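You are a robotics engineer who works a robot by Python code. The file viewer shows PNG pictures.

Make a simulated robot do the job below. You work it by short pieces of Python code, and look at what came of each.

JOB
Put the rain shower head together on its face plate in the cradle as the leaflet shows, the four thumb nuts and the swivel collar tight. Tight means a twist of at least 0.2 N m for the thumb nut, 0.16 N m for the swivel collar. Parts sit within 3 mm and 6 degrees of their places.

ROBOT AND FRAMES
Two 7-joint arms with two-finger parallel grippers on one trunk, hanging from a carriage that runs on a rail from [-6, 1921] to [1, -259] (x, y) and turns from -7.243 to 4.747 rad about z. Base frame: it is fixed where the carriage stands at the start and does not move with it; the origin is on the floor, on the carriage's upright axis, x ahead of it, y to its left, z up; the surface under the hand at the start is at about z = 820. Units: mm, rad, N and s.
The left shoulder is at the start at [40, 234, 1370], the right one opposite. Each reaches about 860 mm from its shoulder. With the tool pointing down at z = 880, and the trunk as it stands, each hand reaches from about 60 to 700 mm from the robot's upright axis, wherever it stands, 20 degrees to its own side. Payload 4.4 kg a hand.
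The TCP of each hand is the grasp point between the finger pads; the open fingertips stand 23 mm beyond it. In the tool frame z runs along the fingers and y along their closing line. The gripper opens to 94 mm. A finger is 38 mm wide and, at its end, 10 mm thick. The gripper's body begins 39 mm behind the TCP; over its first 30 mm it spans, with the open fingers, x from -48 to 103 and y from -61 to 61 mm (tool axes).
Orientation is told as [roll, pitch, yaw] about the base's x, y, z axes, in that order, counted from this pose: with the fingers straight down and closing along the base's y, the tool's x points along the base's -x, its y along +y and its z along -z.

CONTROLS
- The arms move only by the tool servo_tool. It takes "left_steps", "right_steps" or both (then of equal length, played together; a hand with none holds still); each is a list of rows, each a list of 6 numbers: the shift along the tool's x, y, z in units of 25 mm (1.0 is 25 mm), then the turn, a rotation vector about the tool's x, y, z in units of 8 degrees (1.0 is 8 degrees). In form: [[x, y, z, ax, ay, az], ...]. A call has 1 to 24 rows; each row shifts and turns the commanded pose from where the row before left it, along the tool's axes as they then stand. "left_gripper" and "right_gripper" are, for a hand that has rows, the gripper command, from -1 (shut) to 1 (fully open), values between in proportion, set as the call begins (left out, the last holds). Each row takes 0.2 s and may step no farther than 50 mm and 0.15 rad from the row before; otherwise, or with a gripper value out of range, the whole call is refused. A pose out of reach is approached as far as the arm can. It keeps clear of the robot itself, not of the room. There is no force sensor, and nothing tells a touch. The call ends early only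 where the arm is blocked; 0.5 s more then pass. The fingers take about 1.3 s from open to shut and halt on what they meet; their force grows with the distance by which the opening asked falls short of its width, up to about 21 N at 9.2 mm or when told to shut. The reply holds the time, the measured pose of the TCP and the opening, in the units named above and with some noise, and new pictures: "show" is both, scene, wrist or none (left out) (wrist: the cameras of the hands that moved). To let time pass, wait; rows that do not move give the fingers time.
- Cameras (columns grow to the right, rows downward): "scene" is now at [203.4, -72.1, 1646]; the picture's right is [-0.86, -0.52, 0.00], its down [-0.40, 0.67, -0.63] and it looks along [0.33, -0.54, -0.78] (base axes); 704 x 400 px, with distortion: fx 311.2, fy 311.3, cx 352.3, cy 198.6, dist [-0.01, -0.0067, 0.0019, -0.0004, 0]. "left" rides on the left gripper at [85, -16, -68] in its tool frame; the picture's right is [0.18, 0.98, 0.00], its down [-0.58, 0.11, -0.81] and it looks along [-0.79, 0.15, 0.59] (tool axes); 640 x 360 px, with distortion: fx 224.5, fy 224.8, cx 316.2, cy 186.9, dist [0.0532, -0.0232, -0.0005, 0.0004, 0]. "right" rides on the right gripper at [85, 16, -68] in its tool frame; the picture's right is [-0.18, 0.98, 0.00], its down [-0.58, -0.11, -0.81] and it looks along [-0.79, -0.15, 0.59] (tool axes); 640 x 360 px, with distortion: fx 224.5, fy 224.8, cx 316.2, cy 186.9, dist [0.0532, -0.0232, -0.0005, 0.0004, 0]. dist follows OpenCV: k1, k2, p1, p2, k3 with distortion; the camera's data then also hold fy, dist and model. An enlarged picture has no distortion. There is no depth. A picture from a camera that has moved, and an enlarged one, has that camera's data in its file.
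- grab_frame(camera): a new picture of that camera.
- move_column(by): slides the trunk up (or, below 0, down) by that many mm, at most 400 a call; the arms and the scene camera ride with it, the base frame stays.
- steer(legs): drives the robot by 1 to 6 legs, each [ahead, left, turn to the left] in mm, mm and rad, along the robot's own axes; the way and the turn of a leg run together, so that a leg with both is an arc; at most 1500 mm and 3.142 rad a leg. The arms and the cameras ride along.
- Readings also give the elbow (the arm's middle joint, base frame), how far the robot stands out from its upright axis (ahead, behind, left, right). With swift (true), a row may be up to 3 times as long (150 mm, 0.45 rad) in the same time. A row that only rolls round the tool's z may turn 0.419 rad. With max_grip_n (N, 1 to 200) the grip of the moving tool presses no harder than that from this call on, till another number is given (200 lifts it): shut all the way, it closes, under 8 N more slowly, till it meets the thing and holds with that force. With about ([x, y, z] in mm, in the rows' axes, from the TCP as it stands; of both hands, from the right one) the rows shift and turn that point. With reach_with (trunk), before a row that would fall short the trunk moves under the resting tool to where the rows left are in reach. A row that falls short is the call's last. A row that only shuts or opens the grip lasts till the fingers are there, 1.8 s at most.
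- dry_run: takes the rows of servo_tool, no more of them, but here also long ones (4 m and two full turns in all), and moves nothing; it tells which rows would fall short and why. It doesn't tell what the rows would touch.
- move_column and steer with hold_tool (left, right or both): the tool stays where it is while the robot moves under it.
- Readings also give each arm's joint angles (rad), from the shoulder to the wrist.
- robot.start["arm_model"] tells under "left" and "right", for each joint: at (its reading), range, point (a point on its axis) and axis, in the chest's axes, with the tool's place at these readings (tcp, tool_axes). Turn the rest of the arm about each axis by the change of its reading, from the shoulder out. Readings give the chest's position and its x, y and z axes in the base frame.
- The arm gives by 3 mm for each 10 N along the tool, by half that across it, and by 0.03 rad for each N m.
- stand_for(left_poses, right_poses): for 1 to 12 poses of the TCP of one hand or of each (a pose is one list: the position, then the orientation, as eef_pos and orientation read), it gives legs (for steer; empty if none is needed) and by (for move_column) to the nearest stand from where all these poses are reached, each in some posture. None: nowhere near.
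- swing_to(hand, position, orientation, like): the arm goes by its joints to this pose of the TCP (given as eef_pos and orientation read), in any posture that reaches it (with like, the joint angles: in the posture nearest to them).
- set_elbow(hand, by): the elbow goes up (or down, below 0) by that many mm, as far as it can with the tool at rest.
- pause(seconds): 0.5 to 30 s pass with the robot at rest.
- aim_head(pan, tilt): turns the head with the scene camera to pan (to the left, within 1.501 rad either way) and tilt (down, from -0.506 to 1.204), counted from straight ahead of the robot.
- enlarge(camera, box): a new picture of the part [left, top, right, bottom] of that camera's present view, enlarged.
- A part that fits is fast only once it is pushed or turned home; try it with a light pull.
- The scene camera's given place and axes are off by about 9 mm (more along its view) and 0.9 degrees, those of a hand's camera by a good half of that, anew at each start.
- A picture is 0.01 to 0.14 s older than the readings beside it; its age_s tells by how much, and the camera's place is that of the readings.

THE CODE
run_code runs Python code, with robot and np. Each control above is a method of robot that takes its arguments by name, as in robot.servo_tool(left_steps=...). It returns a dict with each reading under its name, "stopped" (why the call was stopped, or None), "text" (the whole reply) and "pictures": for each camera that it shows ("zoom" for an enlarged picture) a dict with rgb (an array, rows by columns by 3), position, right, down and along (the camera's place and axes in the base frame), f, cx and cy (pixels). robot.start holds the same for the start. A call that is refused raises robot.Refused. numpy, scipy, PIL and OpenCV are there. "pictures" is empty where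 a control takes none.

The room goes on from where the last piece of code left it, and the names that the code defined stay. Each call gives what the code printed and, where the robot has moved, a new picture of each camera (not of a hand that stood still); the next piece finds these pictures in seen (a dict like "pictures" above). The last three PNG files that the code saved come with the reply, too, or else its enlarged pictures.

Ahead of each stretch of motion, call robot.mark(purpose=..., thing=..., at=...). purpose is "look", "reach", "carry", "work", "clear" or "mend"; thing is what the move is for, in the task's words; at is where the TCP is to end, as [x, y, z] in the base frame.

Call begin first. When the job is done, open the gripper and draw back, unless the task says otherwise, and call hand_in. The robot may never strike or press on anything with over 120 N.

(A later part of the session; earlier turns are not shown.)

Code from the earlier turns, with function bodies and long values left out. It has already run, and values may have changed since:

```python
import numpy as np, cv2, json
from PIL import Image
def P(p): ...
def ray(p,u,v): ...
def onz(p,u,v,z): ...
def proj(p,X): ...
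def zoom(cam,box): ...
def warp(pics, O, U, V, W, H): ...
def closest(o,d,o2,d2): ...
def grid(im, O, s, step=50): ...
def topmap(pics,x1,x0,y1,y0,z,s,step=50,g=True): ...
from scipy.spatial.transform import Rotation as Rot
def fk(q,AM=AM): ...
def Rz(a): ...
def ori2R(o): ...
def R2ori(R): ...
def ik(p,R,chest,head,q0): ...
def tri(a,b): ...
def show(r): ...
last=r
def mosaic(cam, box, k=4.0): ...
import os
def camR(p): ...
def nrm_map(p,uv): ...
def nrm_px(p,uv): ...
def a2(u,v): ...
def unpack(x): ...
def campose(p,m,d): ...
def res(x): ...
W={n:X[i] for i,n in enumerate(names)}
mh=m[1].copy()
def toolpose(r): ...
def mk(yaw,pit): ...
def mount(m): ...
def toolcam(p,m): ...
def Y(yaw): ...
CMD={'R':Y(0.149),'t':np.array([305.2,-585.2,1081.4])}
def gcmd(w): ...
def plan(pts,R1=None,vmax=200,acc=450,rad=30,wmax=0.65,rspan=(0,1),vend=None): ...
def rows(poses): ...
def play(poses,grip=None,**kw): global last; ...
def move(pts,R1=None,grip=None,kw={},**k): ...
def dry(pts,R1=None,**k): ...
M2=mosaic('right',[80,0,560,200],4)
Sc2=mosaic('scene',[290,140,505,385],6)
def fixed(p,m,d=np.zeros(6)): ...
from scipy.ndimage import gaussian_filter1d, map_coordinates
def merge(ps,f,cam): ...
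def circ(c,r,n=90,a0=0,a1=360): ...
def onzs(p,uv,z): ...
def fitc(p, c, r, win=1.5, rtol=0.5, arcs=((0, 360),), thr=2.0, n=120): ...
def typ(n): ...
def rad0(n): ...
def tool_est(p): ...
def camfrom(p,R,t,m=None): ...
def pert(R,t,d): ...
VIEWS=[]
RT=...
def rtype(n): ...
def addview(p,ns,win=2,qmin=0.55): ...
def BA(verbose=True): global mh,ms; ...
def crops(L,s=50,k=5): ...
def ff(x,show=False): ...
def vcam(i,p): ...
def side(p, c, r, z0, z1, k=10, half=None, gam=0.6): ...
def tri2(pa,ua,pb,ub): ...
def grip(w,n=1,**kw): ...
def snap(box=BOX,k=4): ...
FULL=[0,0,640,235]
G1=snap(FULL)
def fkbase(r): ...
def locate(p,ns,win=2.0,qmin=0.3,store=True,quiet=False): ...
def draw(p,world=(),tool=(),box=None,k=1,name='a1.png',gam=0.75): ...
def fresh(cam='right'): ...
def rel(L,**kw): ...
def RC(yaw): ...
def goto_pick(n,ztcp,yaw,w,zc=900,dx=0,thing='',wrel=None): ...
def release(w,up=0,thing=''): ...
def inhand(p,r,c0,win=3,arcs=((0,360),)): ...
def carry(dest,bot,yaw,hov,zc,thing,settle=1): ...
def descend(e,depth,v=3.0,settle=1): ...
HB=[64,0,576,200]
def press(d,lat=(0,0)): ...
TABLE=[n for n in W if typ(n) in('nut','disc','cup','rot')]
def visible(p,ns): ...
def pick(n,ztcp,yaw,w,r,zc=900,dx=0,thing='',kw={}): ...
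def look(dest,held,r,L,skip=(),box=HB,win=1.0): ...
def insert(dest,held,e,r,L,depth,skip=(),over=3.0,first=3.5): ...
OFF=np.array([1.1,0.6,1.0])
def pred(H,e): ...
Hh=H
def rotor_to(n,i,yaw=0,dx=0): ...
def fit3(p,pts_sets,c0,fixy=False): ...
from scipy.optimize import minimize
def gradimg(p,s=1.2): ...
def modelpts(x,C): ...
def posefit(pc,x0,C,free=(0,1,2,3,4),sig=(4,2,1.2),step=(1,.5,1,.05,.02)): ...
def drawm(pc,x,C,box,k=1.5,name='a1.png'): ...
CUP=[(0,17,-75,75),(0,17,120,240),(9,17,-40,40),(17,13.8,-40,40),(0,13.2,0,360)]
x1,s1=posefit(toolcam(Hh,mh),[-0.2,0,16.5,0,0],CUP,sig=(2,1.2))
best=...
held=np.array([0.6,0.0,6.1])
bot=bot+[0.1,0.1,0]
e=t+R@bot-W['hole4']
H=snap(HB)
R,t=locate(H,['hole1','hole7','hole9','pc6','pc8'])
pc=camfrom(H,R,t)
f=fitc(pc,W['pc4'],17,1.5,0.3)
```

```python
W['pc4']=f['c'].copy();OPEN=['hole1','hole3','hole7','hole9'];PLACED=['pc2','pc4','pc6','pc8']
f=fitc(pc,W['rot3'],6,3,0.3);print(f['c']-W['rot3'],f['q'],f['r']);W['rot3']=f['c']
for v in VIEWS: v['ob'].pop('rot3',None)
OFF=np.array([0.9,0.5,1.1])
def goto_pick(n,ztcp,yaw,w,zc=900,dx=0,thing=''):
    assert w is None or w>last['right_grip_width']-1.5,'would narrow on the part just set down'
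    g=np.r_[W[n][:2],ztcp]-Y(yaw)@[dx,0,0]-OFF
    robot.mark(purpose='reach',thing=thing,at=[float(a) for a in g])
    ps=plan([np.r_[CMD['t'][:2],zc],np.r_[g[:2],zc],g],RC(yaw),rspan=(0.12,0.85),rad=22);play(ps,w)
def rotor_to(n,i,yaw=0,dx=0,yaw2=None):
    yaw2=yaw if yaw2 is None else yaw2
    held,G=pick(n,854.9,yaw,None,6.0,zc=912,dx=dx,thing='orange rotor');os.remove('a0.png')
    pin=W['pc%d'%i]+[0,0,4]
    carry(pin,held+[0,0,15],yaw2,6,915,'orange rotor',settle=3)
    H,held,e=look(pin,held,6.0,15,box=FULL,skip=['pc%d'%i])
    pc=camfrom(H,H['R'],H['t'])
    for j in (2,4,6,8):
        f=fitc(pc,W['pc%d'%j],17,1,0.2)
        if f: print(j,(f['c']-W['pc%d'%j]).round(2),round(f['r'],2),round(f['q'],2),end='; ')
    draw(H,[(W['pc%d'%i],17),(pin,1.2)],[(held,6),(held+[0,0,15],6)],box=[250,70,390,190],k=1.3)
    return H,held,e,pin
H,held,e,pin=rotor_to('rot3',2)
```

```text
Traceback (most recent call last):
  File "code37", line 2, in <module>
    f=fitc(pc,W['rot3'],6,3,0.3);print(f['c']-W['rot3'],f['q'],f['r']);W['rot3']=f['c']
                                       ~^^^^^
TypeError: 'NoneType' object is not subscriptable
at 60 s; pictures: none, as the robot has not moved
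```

```python
A=snap([380,150,540,240]);pa=camfrom(A,R,t)
f=fitc(pa,W['rot3'],6,3,0.3);print(f['c']-W['rot3'],f['q'],f['r']);assert f['q']>0.7;W['rot3']=f['c']
for v in VIEWS: v['ob'].pop('rot3',None)
OFF=np.array([0.9,0.5,1.1])
def goto_pick(n,ztcp,yaw,w,zc=900,dx=0,thing=''):
    assert w is None or w>last['right_grip_width']-1.5,'would narrow on the part just set down'
    g=np.r_[W[n][:2],ztcp]-Y(yaw)@[dx,0,0]-OFF
    robot.mark(purpose='reach',thing=thing,at=[float(a) for a in g])
    ps=plan([np.r_[CMD['t'][:2],zc],np.r_[g[:2],zc],g],RC(yaw),rspan=(0.12,0.85),rad=22);play(ps,w)
def rotor_to(n,i,yaw=0,dx=0,yaw2=None):
    yaw2=yaw if yaw2 is None else yaw2
    held,G=pick(n,854.9,yaw,None,6.0,zc=912,dx=dx,thing='orange rotor');os.remove('a0.png')
    pin=W['pc%d'%i]+[0,0,4]
    carry(pin,held+[0,0,15],yaw2,6,915,'orange rotor',settle=3)
    H,held,e=look(pin,held,6.0,15,box=FULL,skip=['pc%d'%i])
    pc=camfrom(H,H['R'],H['t'])
    for j in (2,4,6,8):
        f=fitc(pc,W['pc%d'%j],17,1,0.2)
        if f: print(j,(f['c']-W['pc%d'%j]).round(2),round(f['r'],2),round(f['q'],2),end='; ')
    draw(H,[(W['pc%d'%i],17),(pin,1.2)],[(held,6),(held+[0,0,15],6)],box=[250,70,390,190],k=1.3)
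    return H,held,e,pin
H,held,e,pin=rotor_to('rot3',2)
```

```text
[1.70346262 2.04769466 0.        ] 0.975 6.094255077647645
t 62.3 pos [494.7, -631.2, 855.4] err [0.1 0.5 1.6] [-1.  2.  2.] w 41.4 q [ 0.23  0.83 -0.53  1.44  0.86 -1.32  0.4 ] 
before grip [-0.9  0.3 17.4] (array([ 0.8, -0.5, 17.4]), np.float64(0.95))
t 63.5 pos [494.6, -631.3, 855.6] err [-0.   0.4  1.8] [-3.  2.  2.] w 10.5 q [ 0.23  0.83 -0.53  1.44  0.86 -1.32  0.41] 
loc {'nut3': 0.6, 'nut4': 0.5, 'disc1': 0.4, 'disc2': 1.3, 'hole1': 1.1, 'pc2': 1.0} d [ 0.8 -0.1  0.1  0.4 -0.5 -1.9] off [ 0.69 -0.01  1.12] [-1.   1.1 -1.2]
in hand [-0.22  0.51 17.68] [ 0.4  -1.64 17.68] 5.83 0.38
t 65.8 pos [464.9, -774.9, 890.3] err [0.1 1.3 2.2] [-3.  1.  2.] w 10.4 q [ 0.07  1.06 -0.38  1.37  1.1  -1.21  0.15] 
loc {'hole1': 0.5, 'hole3': 0.3, 'pc4': 0.3, 'pc6': 0.6} d [-0.4 -0.5 -0.4 -1.6  1.1 -1.1] off [-0.15 -0.07  1.92] [-2.2  1.9 -0.2]
held [-0.12 -1.68 17.68] 5.84 0.41 bottom-target [-0.6  -0.66  6.83]
2 [-0.16  0.08  0.  ] 17.01 0.5; 4 [0.05 0.01 0.  ] 17.0 0.47; 6 [ 0.   -0.02  0.  ] 16.97 0.99;
at 66 s; pictures: scene, right, a1.png
```

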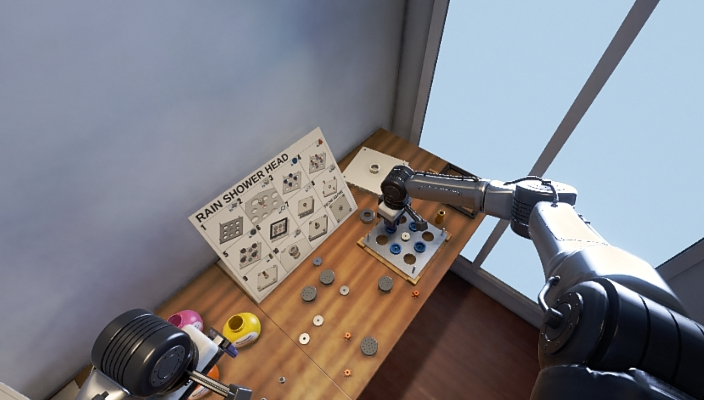

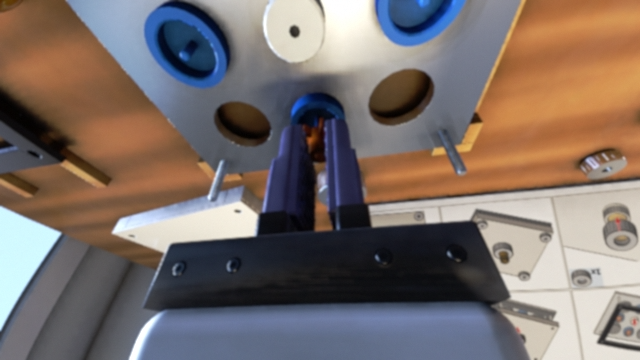

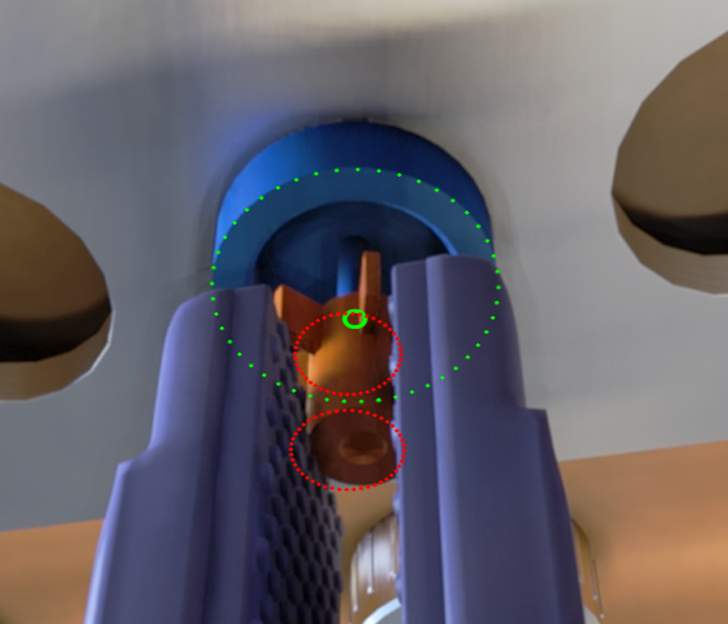

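```python
ROT=[(0,6,-50,30),(0,6,135,225),(0,2.45,0,360),(15,6,-40,-5)]
def rotfit(H,z,x0=0):
    pt=toolcam(H,mh)
    b=max((posefit(pt,[x0+x,0,z,0,0],ROT,free=(0,1),sig=(2,1.2),step=(1,.3,1,.05,.02)) for x in(-1,0,1)),key=lambda o:o[1])[0]
    b2=posefit(pt,b,ROT,free=(0,1,4),sig=(1.2,))[0];print('rot',b.round(2),b2.round(3));return b
x=rotfit(H,17.68);drawm(toolcam(H,mh),x,ROT,[295,105,345,170],3)
held=x[:3];e=H['t']+H['R']@(held+[0,0,15])-pin;print(e)
```

```text
rot [ 0.15 -0.2  17.68  0.    0.  ] [ 0.112 -0.236 17.68   0.     0.026]
[-0.86487415  0.8136539   6.82224048]
at 66 s; pictures: a1.png
```

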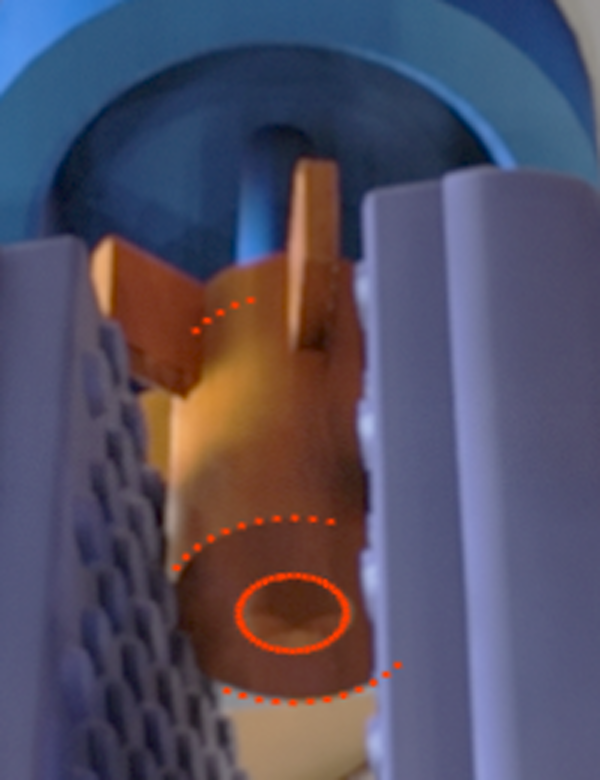

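```python
cg=vcam(6,G1)
def ov(pc,circs,c,half=110,k=3):
    im=(255*(pc['rgb']/255.)**0.55).astype(np.uint8);u,v=proj(pc,c)[0].astype(int);u0,v0=max(0,u-half),max(0,v-half)
    im=cv2.resize(im[v0:v0+2*half,u0:u0+2*half],(2*half*k,2*half*k),interpolation=cv2.INTER_CUBIC)
    for X in circs:
        for a,b in proj(pc,X): cv2.circle(im,(int((a-u0+.5)*k),int((b-v0+.5)*k)),1,(0,255,0),-1)
    return im
c2=vcam(2,M2);r3=W['rot3']-[1.70,2.05,0]
Z6=snap([290,105,350,170],6);pt=toolcam(Z6,mh)
Image.fromarray(np.hstack([ov(cg,[circ(W['rot2'],6,40),circ(W['rot2']-[0,0,15],6,40)],W['rot2']-[0,0,7],130,2),ov(c2,[circ(r3,6,30),circ(r3-[0,0,15],6,30)],r3-[0,0,7],65,4),ov(pt,[circ(held,6,30),circ(held+[0,0,15],6,30)],held+[0,0,9],130,2)])).save('a1.png')
```

```text
at 66 s; pictures: a1.png
```

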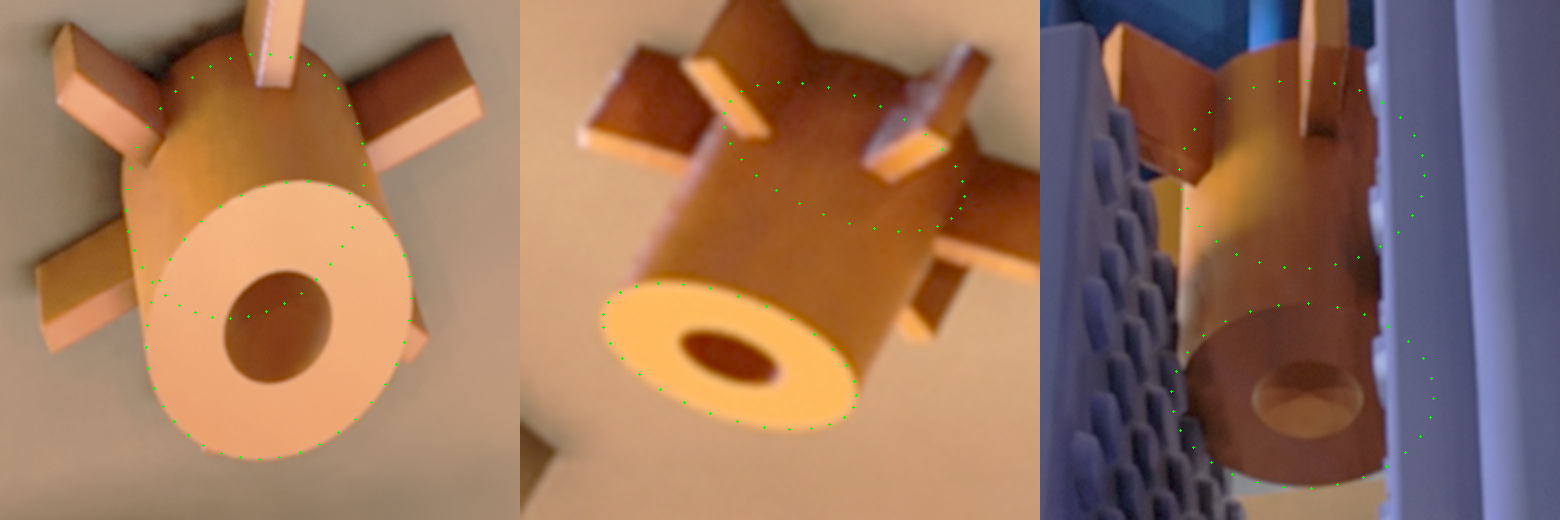

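```python
ROT=[(0,6,-50,30),(0,6,150,225),(0,2.45,0,360)]
held=np.array([0.12,-0.15,17.68]);e=H['t']+H['R']@(held+[0,0,18])-pin;print(e,pred(H,e))
def rot_look(pin,held,skip=(),box=HB):
    H=snap(box);R,t=locate(H,[n for n in visible(H,OPEN+PLACED) if n not in skip])
    x=posefit(toolcam(H,mh),[*held,0,0],ROT,free=(0,1),sig=(2,1.2),step=(1,.3,1,.05,.02))[0]
    e=t+R@(x[:3]+[0,0,18])-pin;print('held',x[:3].round(2),'bottom-pin',e.round(2));return H,x[:3],e
descend(pred(H,e),4.0,v=2.5)
H,h2,e=rot_look(pin,held,['pc2'])
draw(H,[(W['pc2'],17)],[(held,6),(held+[0,0,18],6)],box=[270,90,370,180],k=1.5,gam=0.55)
```

```text
[-0.84342936  0.86339944  3.82211638] [-0.26381503  1.17930747  3.82211638]
t 66.9 pos [464.4, -775.9, 883.0] err [-0.6  1.5  2.7] [-3.  2.  2.] w 10.5 q [ 0.08  1.04 -0.39  1.34  1.09 -1.2   0.14] 
loc {'hole1': 0.4, 'hole3': 0.5, 'pc4': 0.3, 'pc6': 0.5} d [ 0.3 -0.   0.4 -0.2  0.8 -2. ] off [-0.    0.56  2.88] [-2.1  2.8 -0.6]
held [ 0.18  0.9  17.68] bottom-pin [-0.52  1.38 -3.05]
at 67 s; pictures: scene, right, a1.png
```

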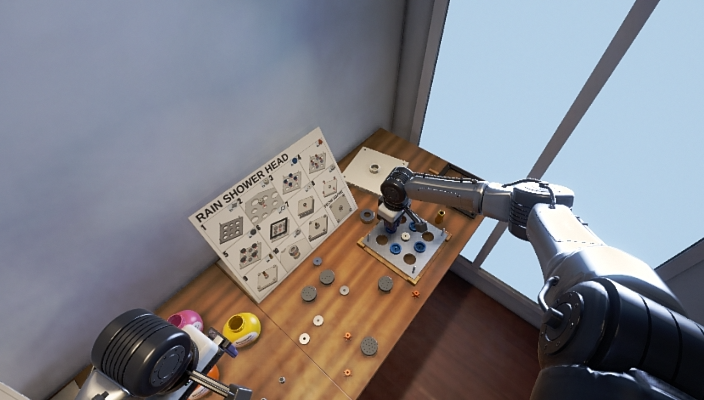

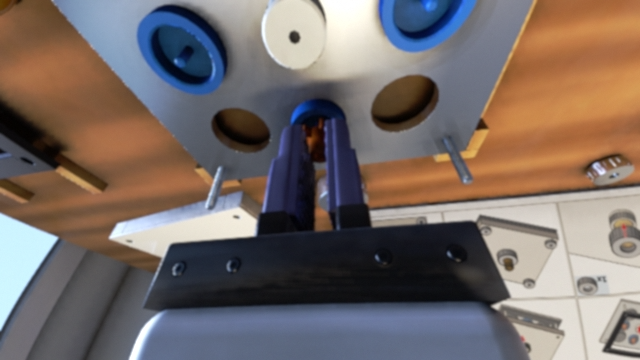

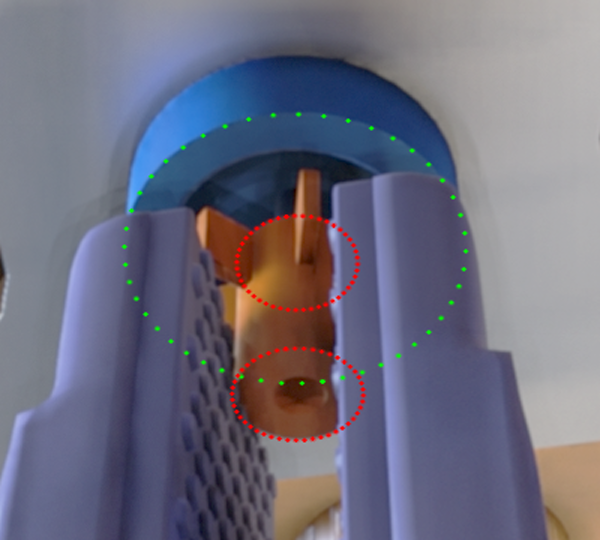

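```python
def rot_look(pin,held,skip=(),box=HB):
    H=snap(box);R,t=locate(H,[n for n in visible(H,OPEN+PLACED) if n not in skip])
    x=posefit(toolcam(H,mh),[*held,0,0],ROT,free=(0,),sig=(2,1.2),step=(1,.3,1,.05,.02))[0]
    e=t+R@(x[:3]+[0,0,18])-pin;print('held',x[:3].round(2),'bottom-pin',e.round(2));return H,x[:3],e
def rot_home(pin,held,e,i):
    press(13+e[2]+1.3)
    H,h2,e=rot_look(pin,held,['pc%d'%i])
    draw(H,[(W['pc%d'%i],17)],[(held,6)],box=[270,90,370,180],k=1.2,gam=0.55,name='a2.png')
    assert e[2]<-12.2,'not home'
    release(30,0.8,'orange rotor')
def rotor_to(n,i,yaw=0,dx=0,yaw2=None):
    yaw2=yaw if yaw2 is None else yaw2
    goto_pick(n,853.2,yaw,None,912,dx,'orange rotor')
    G=snap([236,90,396,180]);R,t=tool_est(G);ex=R.T@(W[n]-t);f=fitc(toolcam(G,mh),ex,6,3,0.3);print('before grip',ex.round(1),f['c'].round(1),f['q']);assert f['q']>0.5
    grip(0);TABLE.remove(n)
    G=snap(FULL);R,t=locate(G,visible(G,TABLE+OPEN+PLACED));ex=R.T@(W[n]-t);ex[1]=-0.05
    held=posefit(toolcam(G,mh),[*ex,0,0],ROT,free=(0,),sig=(2,1.2))[0][:3];print('in hand',ex.round(2),held.round(2))
    pin=W['pc%d'%i]+[0,0,4]
    carry(pin,held+[0,0,18],yaw2,6,918,'orange rotor',settle=3)
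    H,held,e=rot_look(pin,held,['pc%d'%i],FULL);pc=camfrom(H,H['R'],H['t'])
    f=fitc(pc,W['pc%d'%i],17,1,0);print('cup',(f['c']-W['pc%d'%i]).round(2),f['q'])
    draw(H,[(W['pc%d'%i],17),(pin,1.2)],[(held,6),(held+[0,0,18],6)],box=[270,80,370,180],k=1.3,gam=0.55)
    return H,held,e,pin
rot_home(pin,held,e,2)
H,held,e,pin=rotor_to('rot2',6)
```

```text
t 68.2 pos [465.3, -777.8, 873.1] err [ 0.3 -0.4  4. ] [-1.  4.  2.] w 10.5 q [ 0.09  1.02 -0.4   1.31  1.08 -1.19  0.12] 
loc {'hole1': 0.5, 'hole3': 0.7, 'pc4': 0.4, 'pc6': 0.6} d [ 0.1  0.6  0.4 -0.4  0.3 -0.9] off [0.92 0.33 4.18] [-0.4  3.1  0.9]
held [ 0.13 -0.15 17.68] bottom-pin [  0.44   0.16 -12.99]
t 69.4 pos [465.7, -776.9, 870.8] err [0.7 0.5 0.9] [-1.  2.  2.] w 29.5 q [ 0.09  1.02 -0.4   1.3   1.08 -1.19  0.12] 
t 72.4 pos [363.5, -454.2, 852.7] err [0.9 0.2 0.6] [-3.  4.  2.] w 29.5 q [ 0.06  0.69 -0.7   1.9   0.56 -1.48  0.9 ] 
before grip [ 0.3  0.6 15.3] [-0.1  1.3 15.3] 0.8916666666666667
t 73.2 pos [363.1, -454.0, 852.7] err [0.5 0.4 0.6] [-1.  4.  2.] w 11.0 q [ 0.06  0.69 -0.7   1.9   0.56 -1.48  0.9 ] 
loc {'nut1': 0.4, 'nut2': 1.4, 'nut3': 0.4, 'disc3': 1.0, 'disc4': 0.4, 'rot1': 0.2} d [-1.  -0.6  0.   0.1  0.2  0.4] off [-0.13 -0.5   0.43] [0.5 4.4 1.5]
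in hand [-1.1  -0.05 15.28] [-1.25 -0.05 15.28]
t 76.7 pos [412.0, -830.1, 889.3] err [ 0.8 -0.3  0.6] [-5. -2.  1.] w 11.0 q [-0.16  1.2  -0.32  1.39  1.25 -1.05  0.09] 
loc {'hole1': 0.6, 'hole7': 0.8, 'hole9': 0.6, 'pc2': 0.9, 'pc4': 0.6, 'pc8': 0.7} d [-0.5  1.1 -0.3  0.7  2.2  0.3] off [0.39 0.49 1.17] [-3.7 -0.2  1.6]
held [-1.3  -0.05 15.28] bottom-pin [-0.45 -0.11  6.07]
cup [-0.05  0.06  0.  ] 0.5416666666666666
at 77 s; pictures: scene, right, a2.png, a1.png
```

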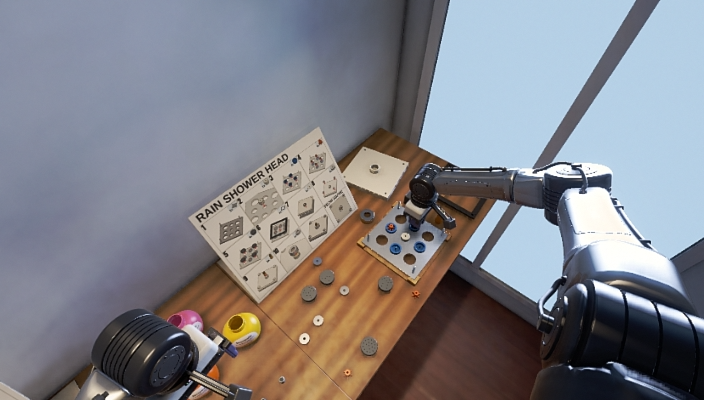

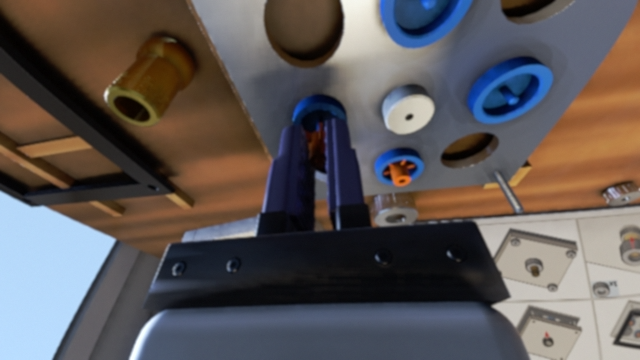

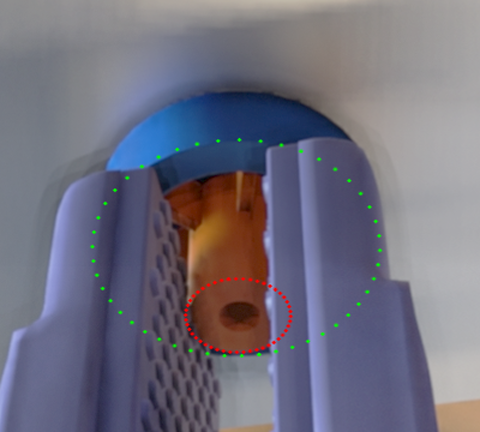

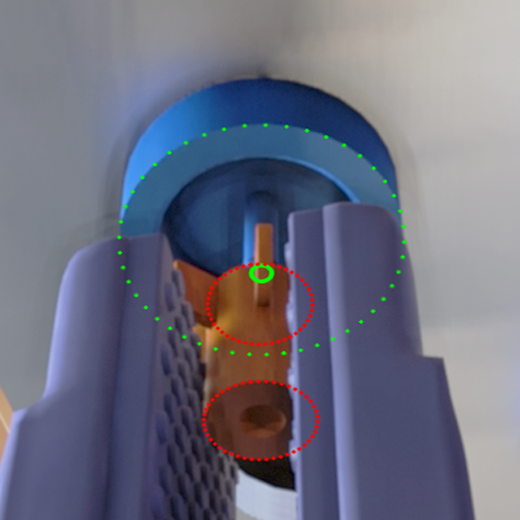

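```python
def rot_in(H,held,e,pin,i):
    descend(pred(H,e),4.0,v=3)
    H,h2,e=rot_look(pin,held,['pc%d'%i]);assert e[2]<-2 and abs(h2[0]-held[0])<0.8,'not on the pin'
    rot_home(pin,held,e,i)
OFF=np.array([0.7,0.5,1.1])
rot_in(H,held,e,pin,6)
H,held,e,pin=rotor_to('rot1',4)
Image.fromarray(topmap([vcam(5,Sc2)],400,260,-580,-760,835,3.5,20)).save('a0.png')
```

```text
t 78.2 pos [411.7, -829.7, 879.1] err [0.2 0.  0.4] [-5. -2.  1.] w 11.0 q [-0.14  1.18 -0.34  1.36  1.23 -1.04  0.07] 
loc {'hole1': 0.6, 'hole9': 0.4, 'pc2': 0.9, 'pc4': 0.7, 'pc8': 0.6} d [-0.2  0.1  0.3  0.8  1.2 -0.3] off [ 0.1  -0.21  0.93] [-3.7  0.1  1.6]
held [-1.2  -0.05 15.28] bottom-pin [-0.57 -0.71 -4.23]
t 79.5 pos [412.1, -830.9, 870.4] err [ 0.6 -1.2  1.8] [-5. -2.  1.] w 11.0 q [-0.12  1.15 -0.35  1.33  1.22 -1.04  0.06] 
loc {'hole1': 0.7, 'hole3': 0.7, 'hole9': 0.7, 'pc2': 1.0, 'pc4': 0.7, 'pc8': 0.7} d [-0.1  0.9  1.1  0.5  1.4 -0.2] off [ 0.22 -0.12  2.7 ] [-3.8 -0.8  1.8]
held [-1.2  -0.05 15.28] bottom-pin [ -0.43  -0.62 -12.54]
t 80.7 pos [411.9, -829.5, 870.8] err [0.4 0.2 1.4] [-5. -2.  1.] w 29.8 q [-0.12  1.15 -0.34  1.33  1.22 -1.04  0.06] 
t 84.4 pos [308.0, -392.4, 852.9] err [-1.7 -0.5  0.8] [-1.  2.  2.] w 29.8 q [ 0.01  0.58 -0.78  1.99  0.4  -1.57  1.02] 
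before grip [-1.8  0.7 15.5] [-0.6  1.1 15.5] 0.9
t 85.3 pos [309.2, -391.3, 854.0] err [-0.5  0.6  1.9] [-1.  2.  2.] w 10.7 q [ 0.01  0.58 -0.78  2.    0.41 -1.57  1.02] 
loc {'disc4': 0.5} d [ 0.  -0.6 -0.1  0.4  0.2  0. ] off [-0.86 -0.65  2.22] [0.1 2.1 1.4]
in hand [-1.59 -0.05 17.07] [-1.79 -0.05 17.07]
t 88.8 pos [410.4, -727.7, 893.3] err [ 0.3 -0.8  2.8] [-1.  2.  2.] w 10.7 q [-0.13  1.14 -0.37  1.65  1.06 -1.15  0.39] 
loc {'hole3': 0.4, 'hole7': 0.7, 'hole9': 0.6, 'pc2': 1.5, 'pc6': 3.5, 'pc8': 0.7} d [-0.8  1.  -0.5 -0.7  0.3  0.3] off [ 0.01 -0.18  2.04] [-1.6  2.2  1.9]
held [-1.83 -0.05 17.07] bottom-pin [-0.74 -0.71  6.94]
cup [0.08 0.05 0.  ] 0.5666666666666667
at 89 s; pictures: scene, right, a2.png, a1.png, a0.png
```

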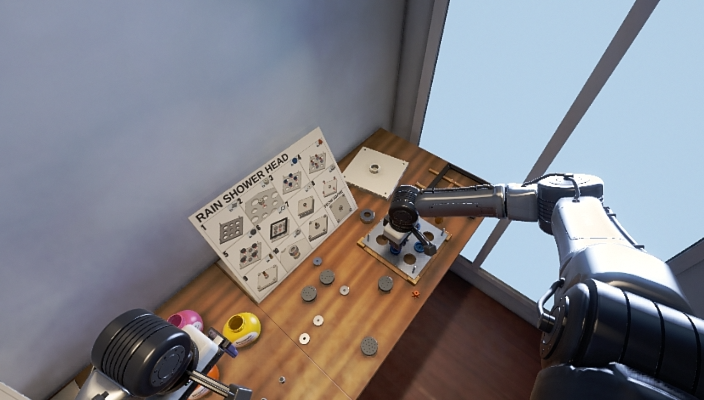

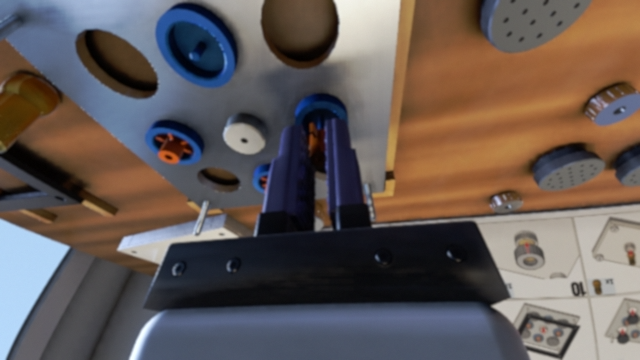

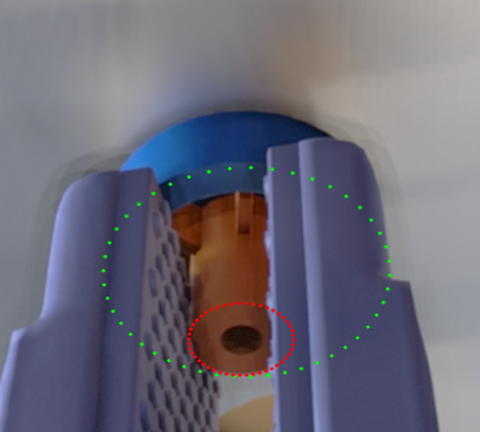

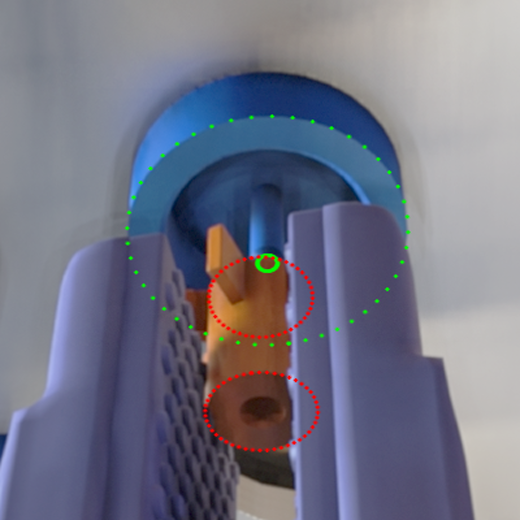

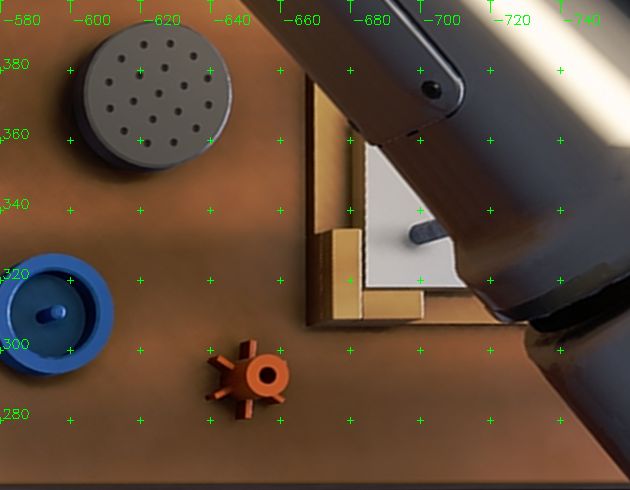

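```python
def upd(H):
    pc=camfrom(H,H['R'],H['t'])
    for n in visible(H,[p for p in PLACED if typ(p)=='pc']):
        f=fitc(pc,W[n],17,1.3,0.15)
        if f and f['q']>0.8: print(n,(f['c']-W['hole'+n[-1]])[:2].round(2),end=' ');W[n]=f['c']
    print()
upd(H)
OFF=np.array([0.2,0.0,1.5])
rot_in(H,held,e,pin,4)
H,held,e,pin=rotor_to('rot4',8,dx=-7)
upd(H)
```

```text
pc6 [ 0.05 -0.4 ] pc8 [-0.22  0.61] 
t 90.0 pos [411.0, -726.1, 881.2] err [0.3 0.2 1.6] [-1.  2.  2.] w 10.7 q [-0.12  1.12 -0.38  1.62  1.05 -1.14  0.38] 
loc {'hole3': 0.5, 'hole7': 0.6, 'hole9': 0.5, 'pc2': 0.8, 'pc6': 0.4, 'pc8': 0.8} d [-0.3 -0.1  1.2 -0.8  1.  -1.2] off [ 0.62 -0.17  2.31] [-2.   2.9  0.9]
held [-1.76 -0.05 17.07] bottom-pin [ 0.42 -0.11 -3.73]
t 91.2 pos [410.5, -726.7, 872.5] err [-0.2 -0.4  3.5] [-1.  2.  2.] w 10.7 q [-0.11  1.1  -0.39  1.6   1.03 -1.13  0.37] 
loc {'hole3': 0.5, 'hole7': 0.8, 'hole9': 0.7, 'pc6': 0.4, 'pc8': 0.7} d [-0.1  0.1 -0.5 -0.8  0.5 -0.5] off [-0.38 -0.1   3.3 ] [-1.1  2.4  2.2]
held [-1.8  -0.05 17.07] bottom-pin [ -0.53   0.   -13.31]
t 92.6 pos [409.9, -727.1, 870.5] err [-0.8 -0.8  0.7] [-1.  2.  2.] w 29.7 q [-0.11  1.1  -0.39  1.59  1.03 -1.13  0.37] 
t 94.8 pos [285.3, -653.5, 854.0] err [-0.2  1.9  2.3] [-1.  2.  2.] w 29.7 q [-0.45  1.14 -0.4   1.95  0.77 -1.02  0.75] 
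before grip [-6.7 -1.  15.6] [-6.5 -0.5 15.6] 0.9333333333333333
t 95.7 pos [285.2, -653.5, 854.0] err [-0.3  1.9  2.3] [-1.  2.  2.] w 11.0 q [-0.45  1.14 -0.4   1.95  0.77 -1.02  0.75] 
loc {'hole7': 0.5} d [ 0.2 -0.1  0.6 -0.1 -0.2  0. ] off [0.73 0.96 1.76] [-1.6  2.1  2.4]
in hand [-6.51 -0.05 16.21] [-6.78 -0.05 16.21]
t 98.0 pos [355.1, -778.4, 892.4] err [ 1.3 -1.   3.1] [-1.  2.  2.] w 11.0 q [-0.43  1.32 -0.29  1.68  1.19 -0.9   0.37] 
loc {'hole1': 0.5, 'hole7': 0.5, 'hole9': 0.4, 'pc4': 0.7, 'pc6': 0.7} d [-0.4  0.3  0.1  0.4  0.4 -0.1] off [ 0.3  -0.42  3.22] [-0.4  2.1  2.5]
held [-6.77 -0.05 16.21] bottom-pin [ 0.02 -0.42  7.7 ]
cup [ 0.22 -0.    0.  ] 0.4666666666666667
pc4 [-0.37 -0.44]
at 98 s; pictures: scene, right, a2.png, a1.png
```

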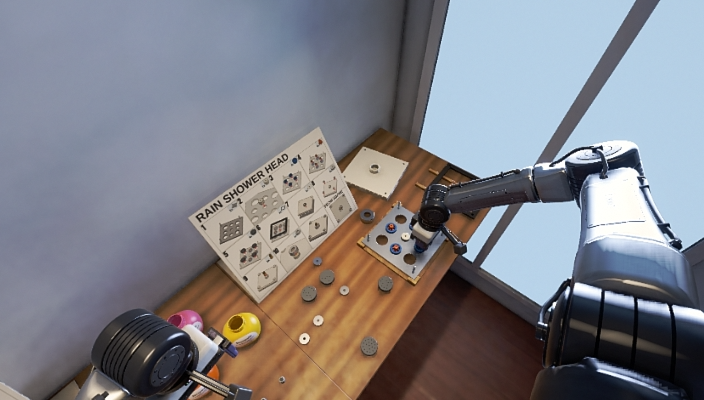

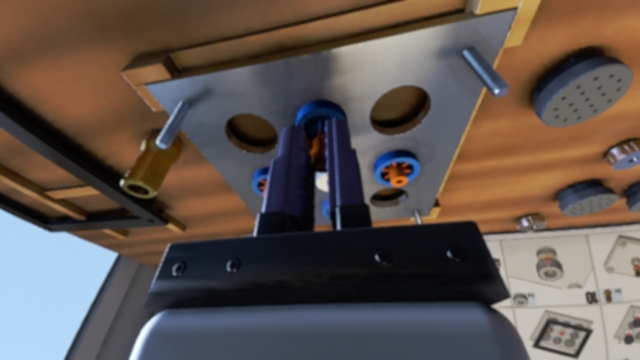

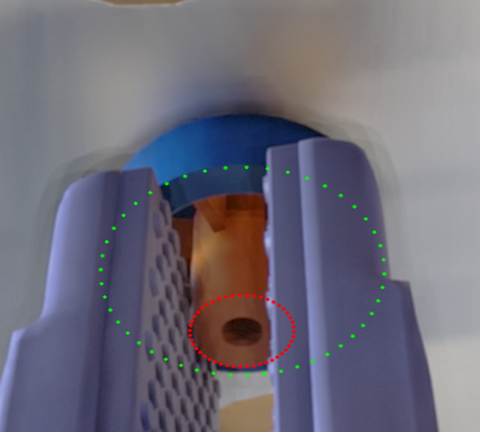

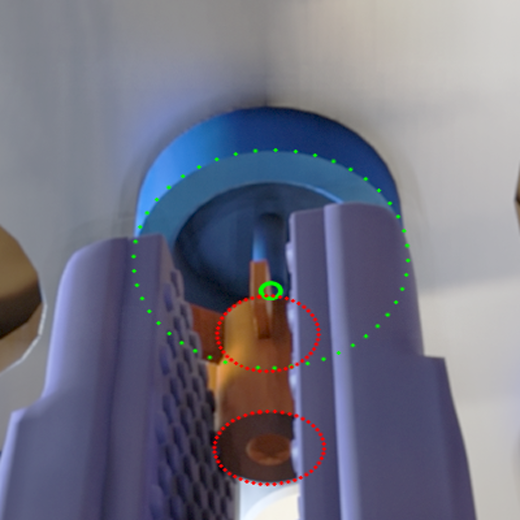

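```python
rot_in(H,held,e,pin,8)
def clear(c,yaw,dx,w,others):
    tcp=np.array(c[:2])-(Y(yaw)@[dx,0,0])[:2];o=1e9
    for cc,r in others:
        q=(Y(yaw).T@np.r_[cc[:2]-tcp,0])[:2];dxx=max(abs(q[0])-19,0);y=abs(q[1]);dy=max(y-(w/2+10.5),w/2-y,0);o=min(o,np.hypot(dxx,dy)-r)
    return round(o,1)
for n in ('disc1','disc2','disc3','disc4'):
    oth=[(W[m],RT[typ(m)]) for m in TABLE if m!=n]
    print(n,[(yaw,dx,clear(W[n],np.radians(yaw),dx,56,oth)) for yaw in(-45,0,45) for dx in(7,-7)])
cups=[(W['pc%d'%i],17) for i in(2,4,6,8)]
for h,yaw,dx in ((1,45,7),(9,45,-7),(3,-45,7),(7,-45,-7)): print(h,clear(W['hole%d'%h],np.radians(yaw),dx,50,cups))
Sc3=mosaic('scene',[345,195,465,290],6);Image.fromarray(Sc3['rgb']).save('a1.png')
```

```text
t 99.2 pos [353.4, -777.9, 880.1] err [-0.5 -0.7  2.5] [-1.  2.  2.] w 11.0 q [-0.39  1.28 -0.31  1.65  1.17 -0.91  0.35] 
loc {'hole7': 0.5, 'hole9': 0.4, 'pc4': 0.4} d [ 0.   0.3 -0.2 -0.2  0.1 -0.1] off [-0.09 -0.41  2.01] [-0.7  2.7  2.7]
held [-6.72 -0.05 16.21] bottom-pin [-0.4  -0.23 -5.21]
t 100.3 pos [354.6, -777.3, 872.3] err [ 0.7 -0.1  3.8] [-1.  2.  2.] w 11.0 q [-0.37  1.26 -0.32  1.62  1.15 -0.92  0.34] 
loc {'hole7': 0.5, 'hole9': 0.5, 'pc4': 0.3} d [-0.2  0.   0.4 -0.8 -0.1  0.8] off [ 0.14 -0.27  3.22] [-0.6  2.3  2.9]
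held [-6.82 -0.05 16.21] bottom-pin [ -0.06  -0.08 -13.09]
t 101.5 pos [354.6, -777.3, 872.3] err [ 0.7 -0.1  3. ] [-1.  2.  2.] w 30.0 q [-0.37  1.26 -0.32  1.62  1.15 -0.92  0.34] 
disc1 [(-45, 7, np.float64(0.3)), (-45, -7, np.float64(12.8)), (0, 7, np.float64(7.1)), (0, -7, np.float64(7.1)), (45, 7, np.float64(18.0)), (45, -7, np.float64(4.2))]
disc2 [(-45, 7, np.float64(12.8)), (-45, -7, np.float64(0.3)), (0, 7, np.float64(7.1)), (0, -7, np.float64(7.1)), (45, 7, np.float64(2.6)), (45, -7, np.float64(7.6))]
disc3 [(-45, 7, np.float64(63.0)), (-45, -7, np.float64(63.0)), (0, 7, np.float64(55.9)), (0, -7, np.float64(66.5)), (45, 7, np.float64(77.8)), (45, -7, np.float64(91.5))]
disc4 [(-45, 7, np.float64(83.8)), (-45, -7, np.float64(91.3)), (0, 7, np.float64(99.6)), (0, -7, np.float64(106.7)), (45, 7, np.float64(90.1)), (45, -7, np.float64(101.7))]
1 4.4
9 4.8
3 4.6
7 4.6
at 102 s; pictures: scene, right, a2.png, a1.png
```

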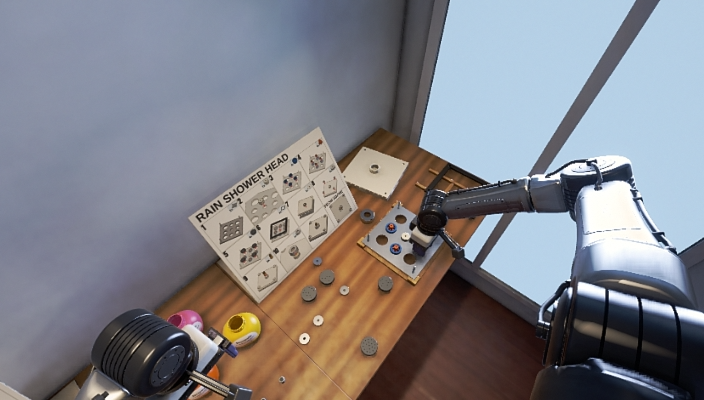

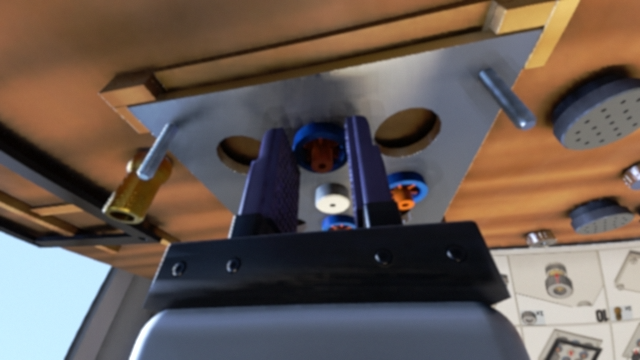

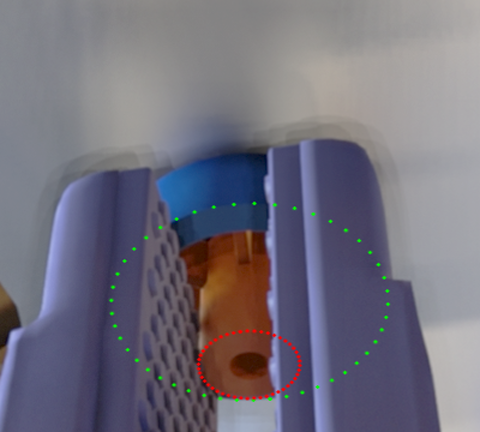

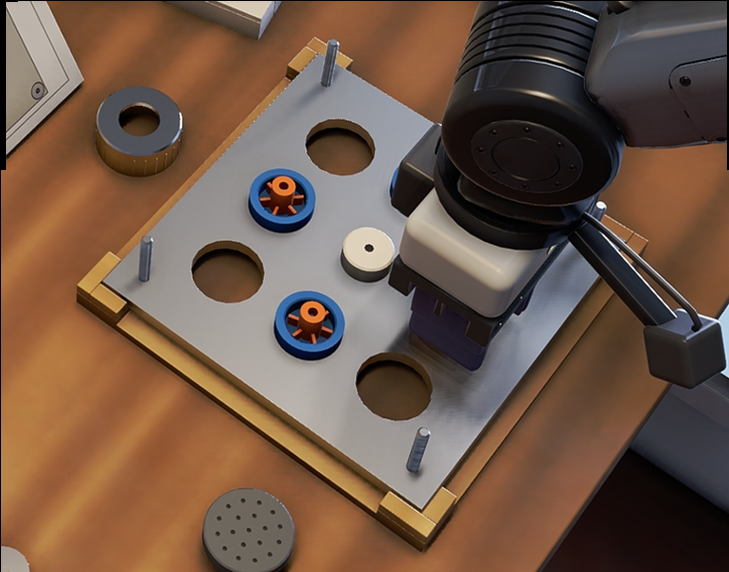

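```python
OFF=np.array([0.2,-0.1,1.9]);Q=np.pi/4
def disc_to(n,i,yaw,dx):
    held,G=pick(n,855.3,yaw,56,21.0,zc=915,dx=dx,thing='grey nozzle disc');os.remove('a0.png')
    h='hole%d'%i
    carry(W[h],held+[0,0,16],yaw,10,922,'grey nozzle disc',settle=3)
    H,held,e=look(W[h],held,21.0,16,skip=[h],box=FULL);upd(H)
    f=fitc(camfrom(H,H['R'],H['t']),W[h],18.28,1,0,arcs=((np.degrees(yaw)+110,np.degrees(yaw)+250),));print('own hole',(f['c']-W[h]).round(2),f['q'])
    draw(H,[(W[m],RT[rtype(m)]) for m in OPEN+PLACED],[(held,21),(held+[0,0,8],21),(held+[0,0,16],17.8)],box=[130,0,510,200],k=0.8)
    return H,held,e
H,held,e=disc_to('disc1',1,Q,7)
```

```text
t 104.6 pos [516.3, -462.4, 854.5] err [-2.5 -0.1  1.1] [-3.  1. -2.] w 56.3 q [ 0.44  0.6  -0.79  1.45  0.74 -1.42 -0.09] 
before grip [ 4.7 -0.8 16.4] (array([ 5.5,  0.5, 16.4]), np.float64(0.91))
t 105.7 pos [516.4, -462.4, 855.0] err [-2.4 -0.1  1.6] [-4. -1. -2.] w 40.1 q [ 0.44  0.6  -0.79  1.45  0.74 -1.42 -0.09] 
loc {'nut1': 0.5, 'nut2': 0.5, 'nut4': 0.5, 'disc2': 0.5} d [ 0.8 -1.4 -0.1 -0.3  1.6 -0.6] off [-1.08 -1.62  2.01] [-4.7  0.5 -1.7]
in hand [ 4.97  0.19 16.91] [ 4.89 -0.02 16.91] 21.05 0.77
t 108.6 pos [465.1, -723.4, 880.1] err [-1.   0.8  1.5] [-4. -1. -2.] w 40.1 q [ 0.15  1.07 -0.57  1.46  1.08 -1.17 -0.46] 
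loc {'hole3': 0.5, 'pc2': 1.4, 'pc4': 0.7} d [-0.1 -0.5  0.6  1.   1.2 -0.8] off [-0.72 -0.73  2.07] [-3.1  1.2 -2.4]
held [4.890e+00 1.000e-02 1.691e+01] 21.01 0.72 bottom-target [-1.01 -0.67 10.18]
pc2 [0.49 0.43] pc4 [-0.44 -0.44] 
own hole [ 0.14 -0.02  0.  ] 0.9574468085106383
at 109 s; pictures: scene, right, a1.png
```

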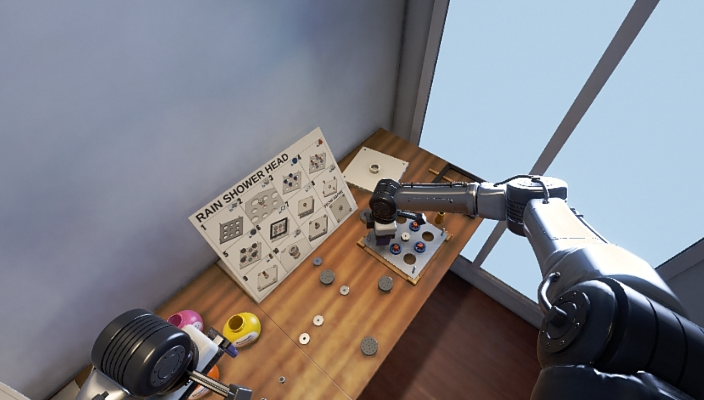

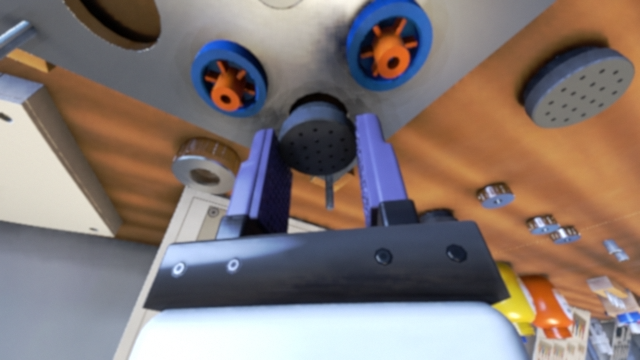

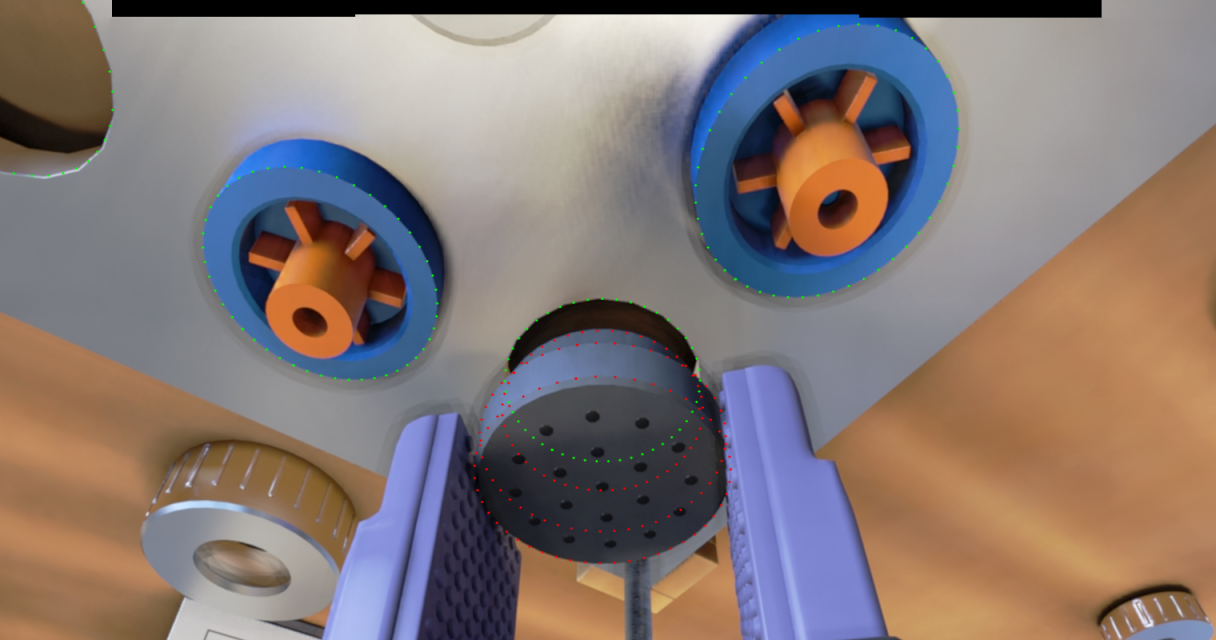

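```python
OFF=np.array([-0.5,-0.6,1.9]);RT['pd']=21.0
def disc_in(H,held,e,i):
    h='hole%d'%i
    H,held,e=insert(W[h],held,pred(H,e),21.0,16,8,skip=[h],over=2.0)
    OPEN.remove(h);W['pd%d'%i]=H['t']+H['R']@held;W['pd%d'%i][2]=W[h][2]+8;PLACED.append('pd%d'%i)
    release(49,1.2,'grey nozzle disc');return H
H=disc_in(H,held,e,1)
def goto_pick(n,ztcp,yaw,w,zc=900,dx=0,thing=''):
    assert w is None or w>last['right_grip_width']-1.5,'would narrow on the part just set down'
    g=np.r_[W[n][:2],ztcp]-Y(yaw)@[dx,0,0]-OFF
    robot.mark(purpose='reach',thing=thing,at=[float(a) for a in g])
    ps=plan([np.r_[CMD['t'][:2],zc],np.r_[g[:2],zc],g],RC(yaw),rspan=(0.16,0.85),rad=22);play(ps,w)
H,held,e=disc_to('disc4',9,Q,-7)
```

```text
t 110.0 pos [465.3, -722.9, 867.2] err [-1.6  0.7  2.3] [-4. -1. -2.] w 40.1 q [ 0.16  1.04 -0.58  1.42  1.06 -1.16 -0.48] 
loc {'hole3': 0.6, 'pc2': 0.6, 'pc4': 0.5} d [ 0.3 -0.5  0.4  2.7  0.2 -1. ] off [-0.58 -0.86  2.46] [-1.5 -1.3 -2.1]
held [ 4.88 -0.   16.91] 21.02 0.72 bottom-target [ 0.12 -0.15 -3.12]
t 111.0 pos [467.2, -724.5, 862.9] err [ 0.3 -0.9  4.9] [-4. -1. -2.] w 40.1 q [ 0.16  1.03 -0.58  1.4   1.06 -1.15 -0.48] 
loc {'hole3': 0.6, 'pc2': 0.6, 'pc4': 0.4} d [-0.9  0.5  0.5  2.3  0.3 -0.7] off [-0.19 -0.87  4.72] [-2.3 -0.8 -2.4]
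held [ 4.88 -0.05 16.91] 21.06 0.68 bottom-target [ 0.53 -0.23 -7.74]
t 112.4 pos [466.9, -723.4, 860.6] err [-0.   0.2  1.4] [ 0.  1. -2.] w 49.2 q [ 0.17  1.03 -0.58  1.4   1.06 -1.15 -0.49] 
t 115.3 pos [304.1, -472.9, 855.6] err [0.8 0.3 2.2] [-1.  2. -2.] w 56.4 q [-0.02  0.83 -0.79  2.04  0.53 -1.4   0.26] 
before grip [-5.2  1.  17.6] (array([-7.4,  0.9, 17.6]), np.float64(0.51))
t 116.4 pos [304.2, -472.8, 855.6] err [0.9 0.4 2.2] [ 0.  1. -2.] w 40.6 q [-0.02  0.83 -0.79  2.04  0.53 -1.4   0.26] 
loc {'nut3': 0.4} d [-0.3 -0.9 -0.4 -0.1  0.5 -0.3] off [ 1.23 -0.77  2.37] [-0.8  1.1 -1.1]
in hand [-5.9   1.36 17.26] [-6.42  0.03 17.26] 21.02 0.75
t 119.9 pos [359.0, -832.0, 881.2] err [-0.2 -0.1  2.3] [ 0.  1. -2.] w 40.6 q [-0.22  1.39 -0.58  1.49  1.4  -0.76 -0.6 ] 
loc {'hole7': 0.5, 'pc2': 0.4, 'pc8': 0.5} d [-0.9 -0.4 -0.5 -0.4  0.3 -1. ] off [-0.89 -0.56  1.82] [-0.3  0.9 -2. ]
held [-6.360e+00 -1.000e-02  1.726e+01] 21.02 0.72 bottom-target [-0.4  -0.04  9.92]

own hole [-0.18 -0.19  0.  ] 0.8085106382978723
at 120 s; pictures: scene, right, a2.png, a1.png
```

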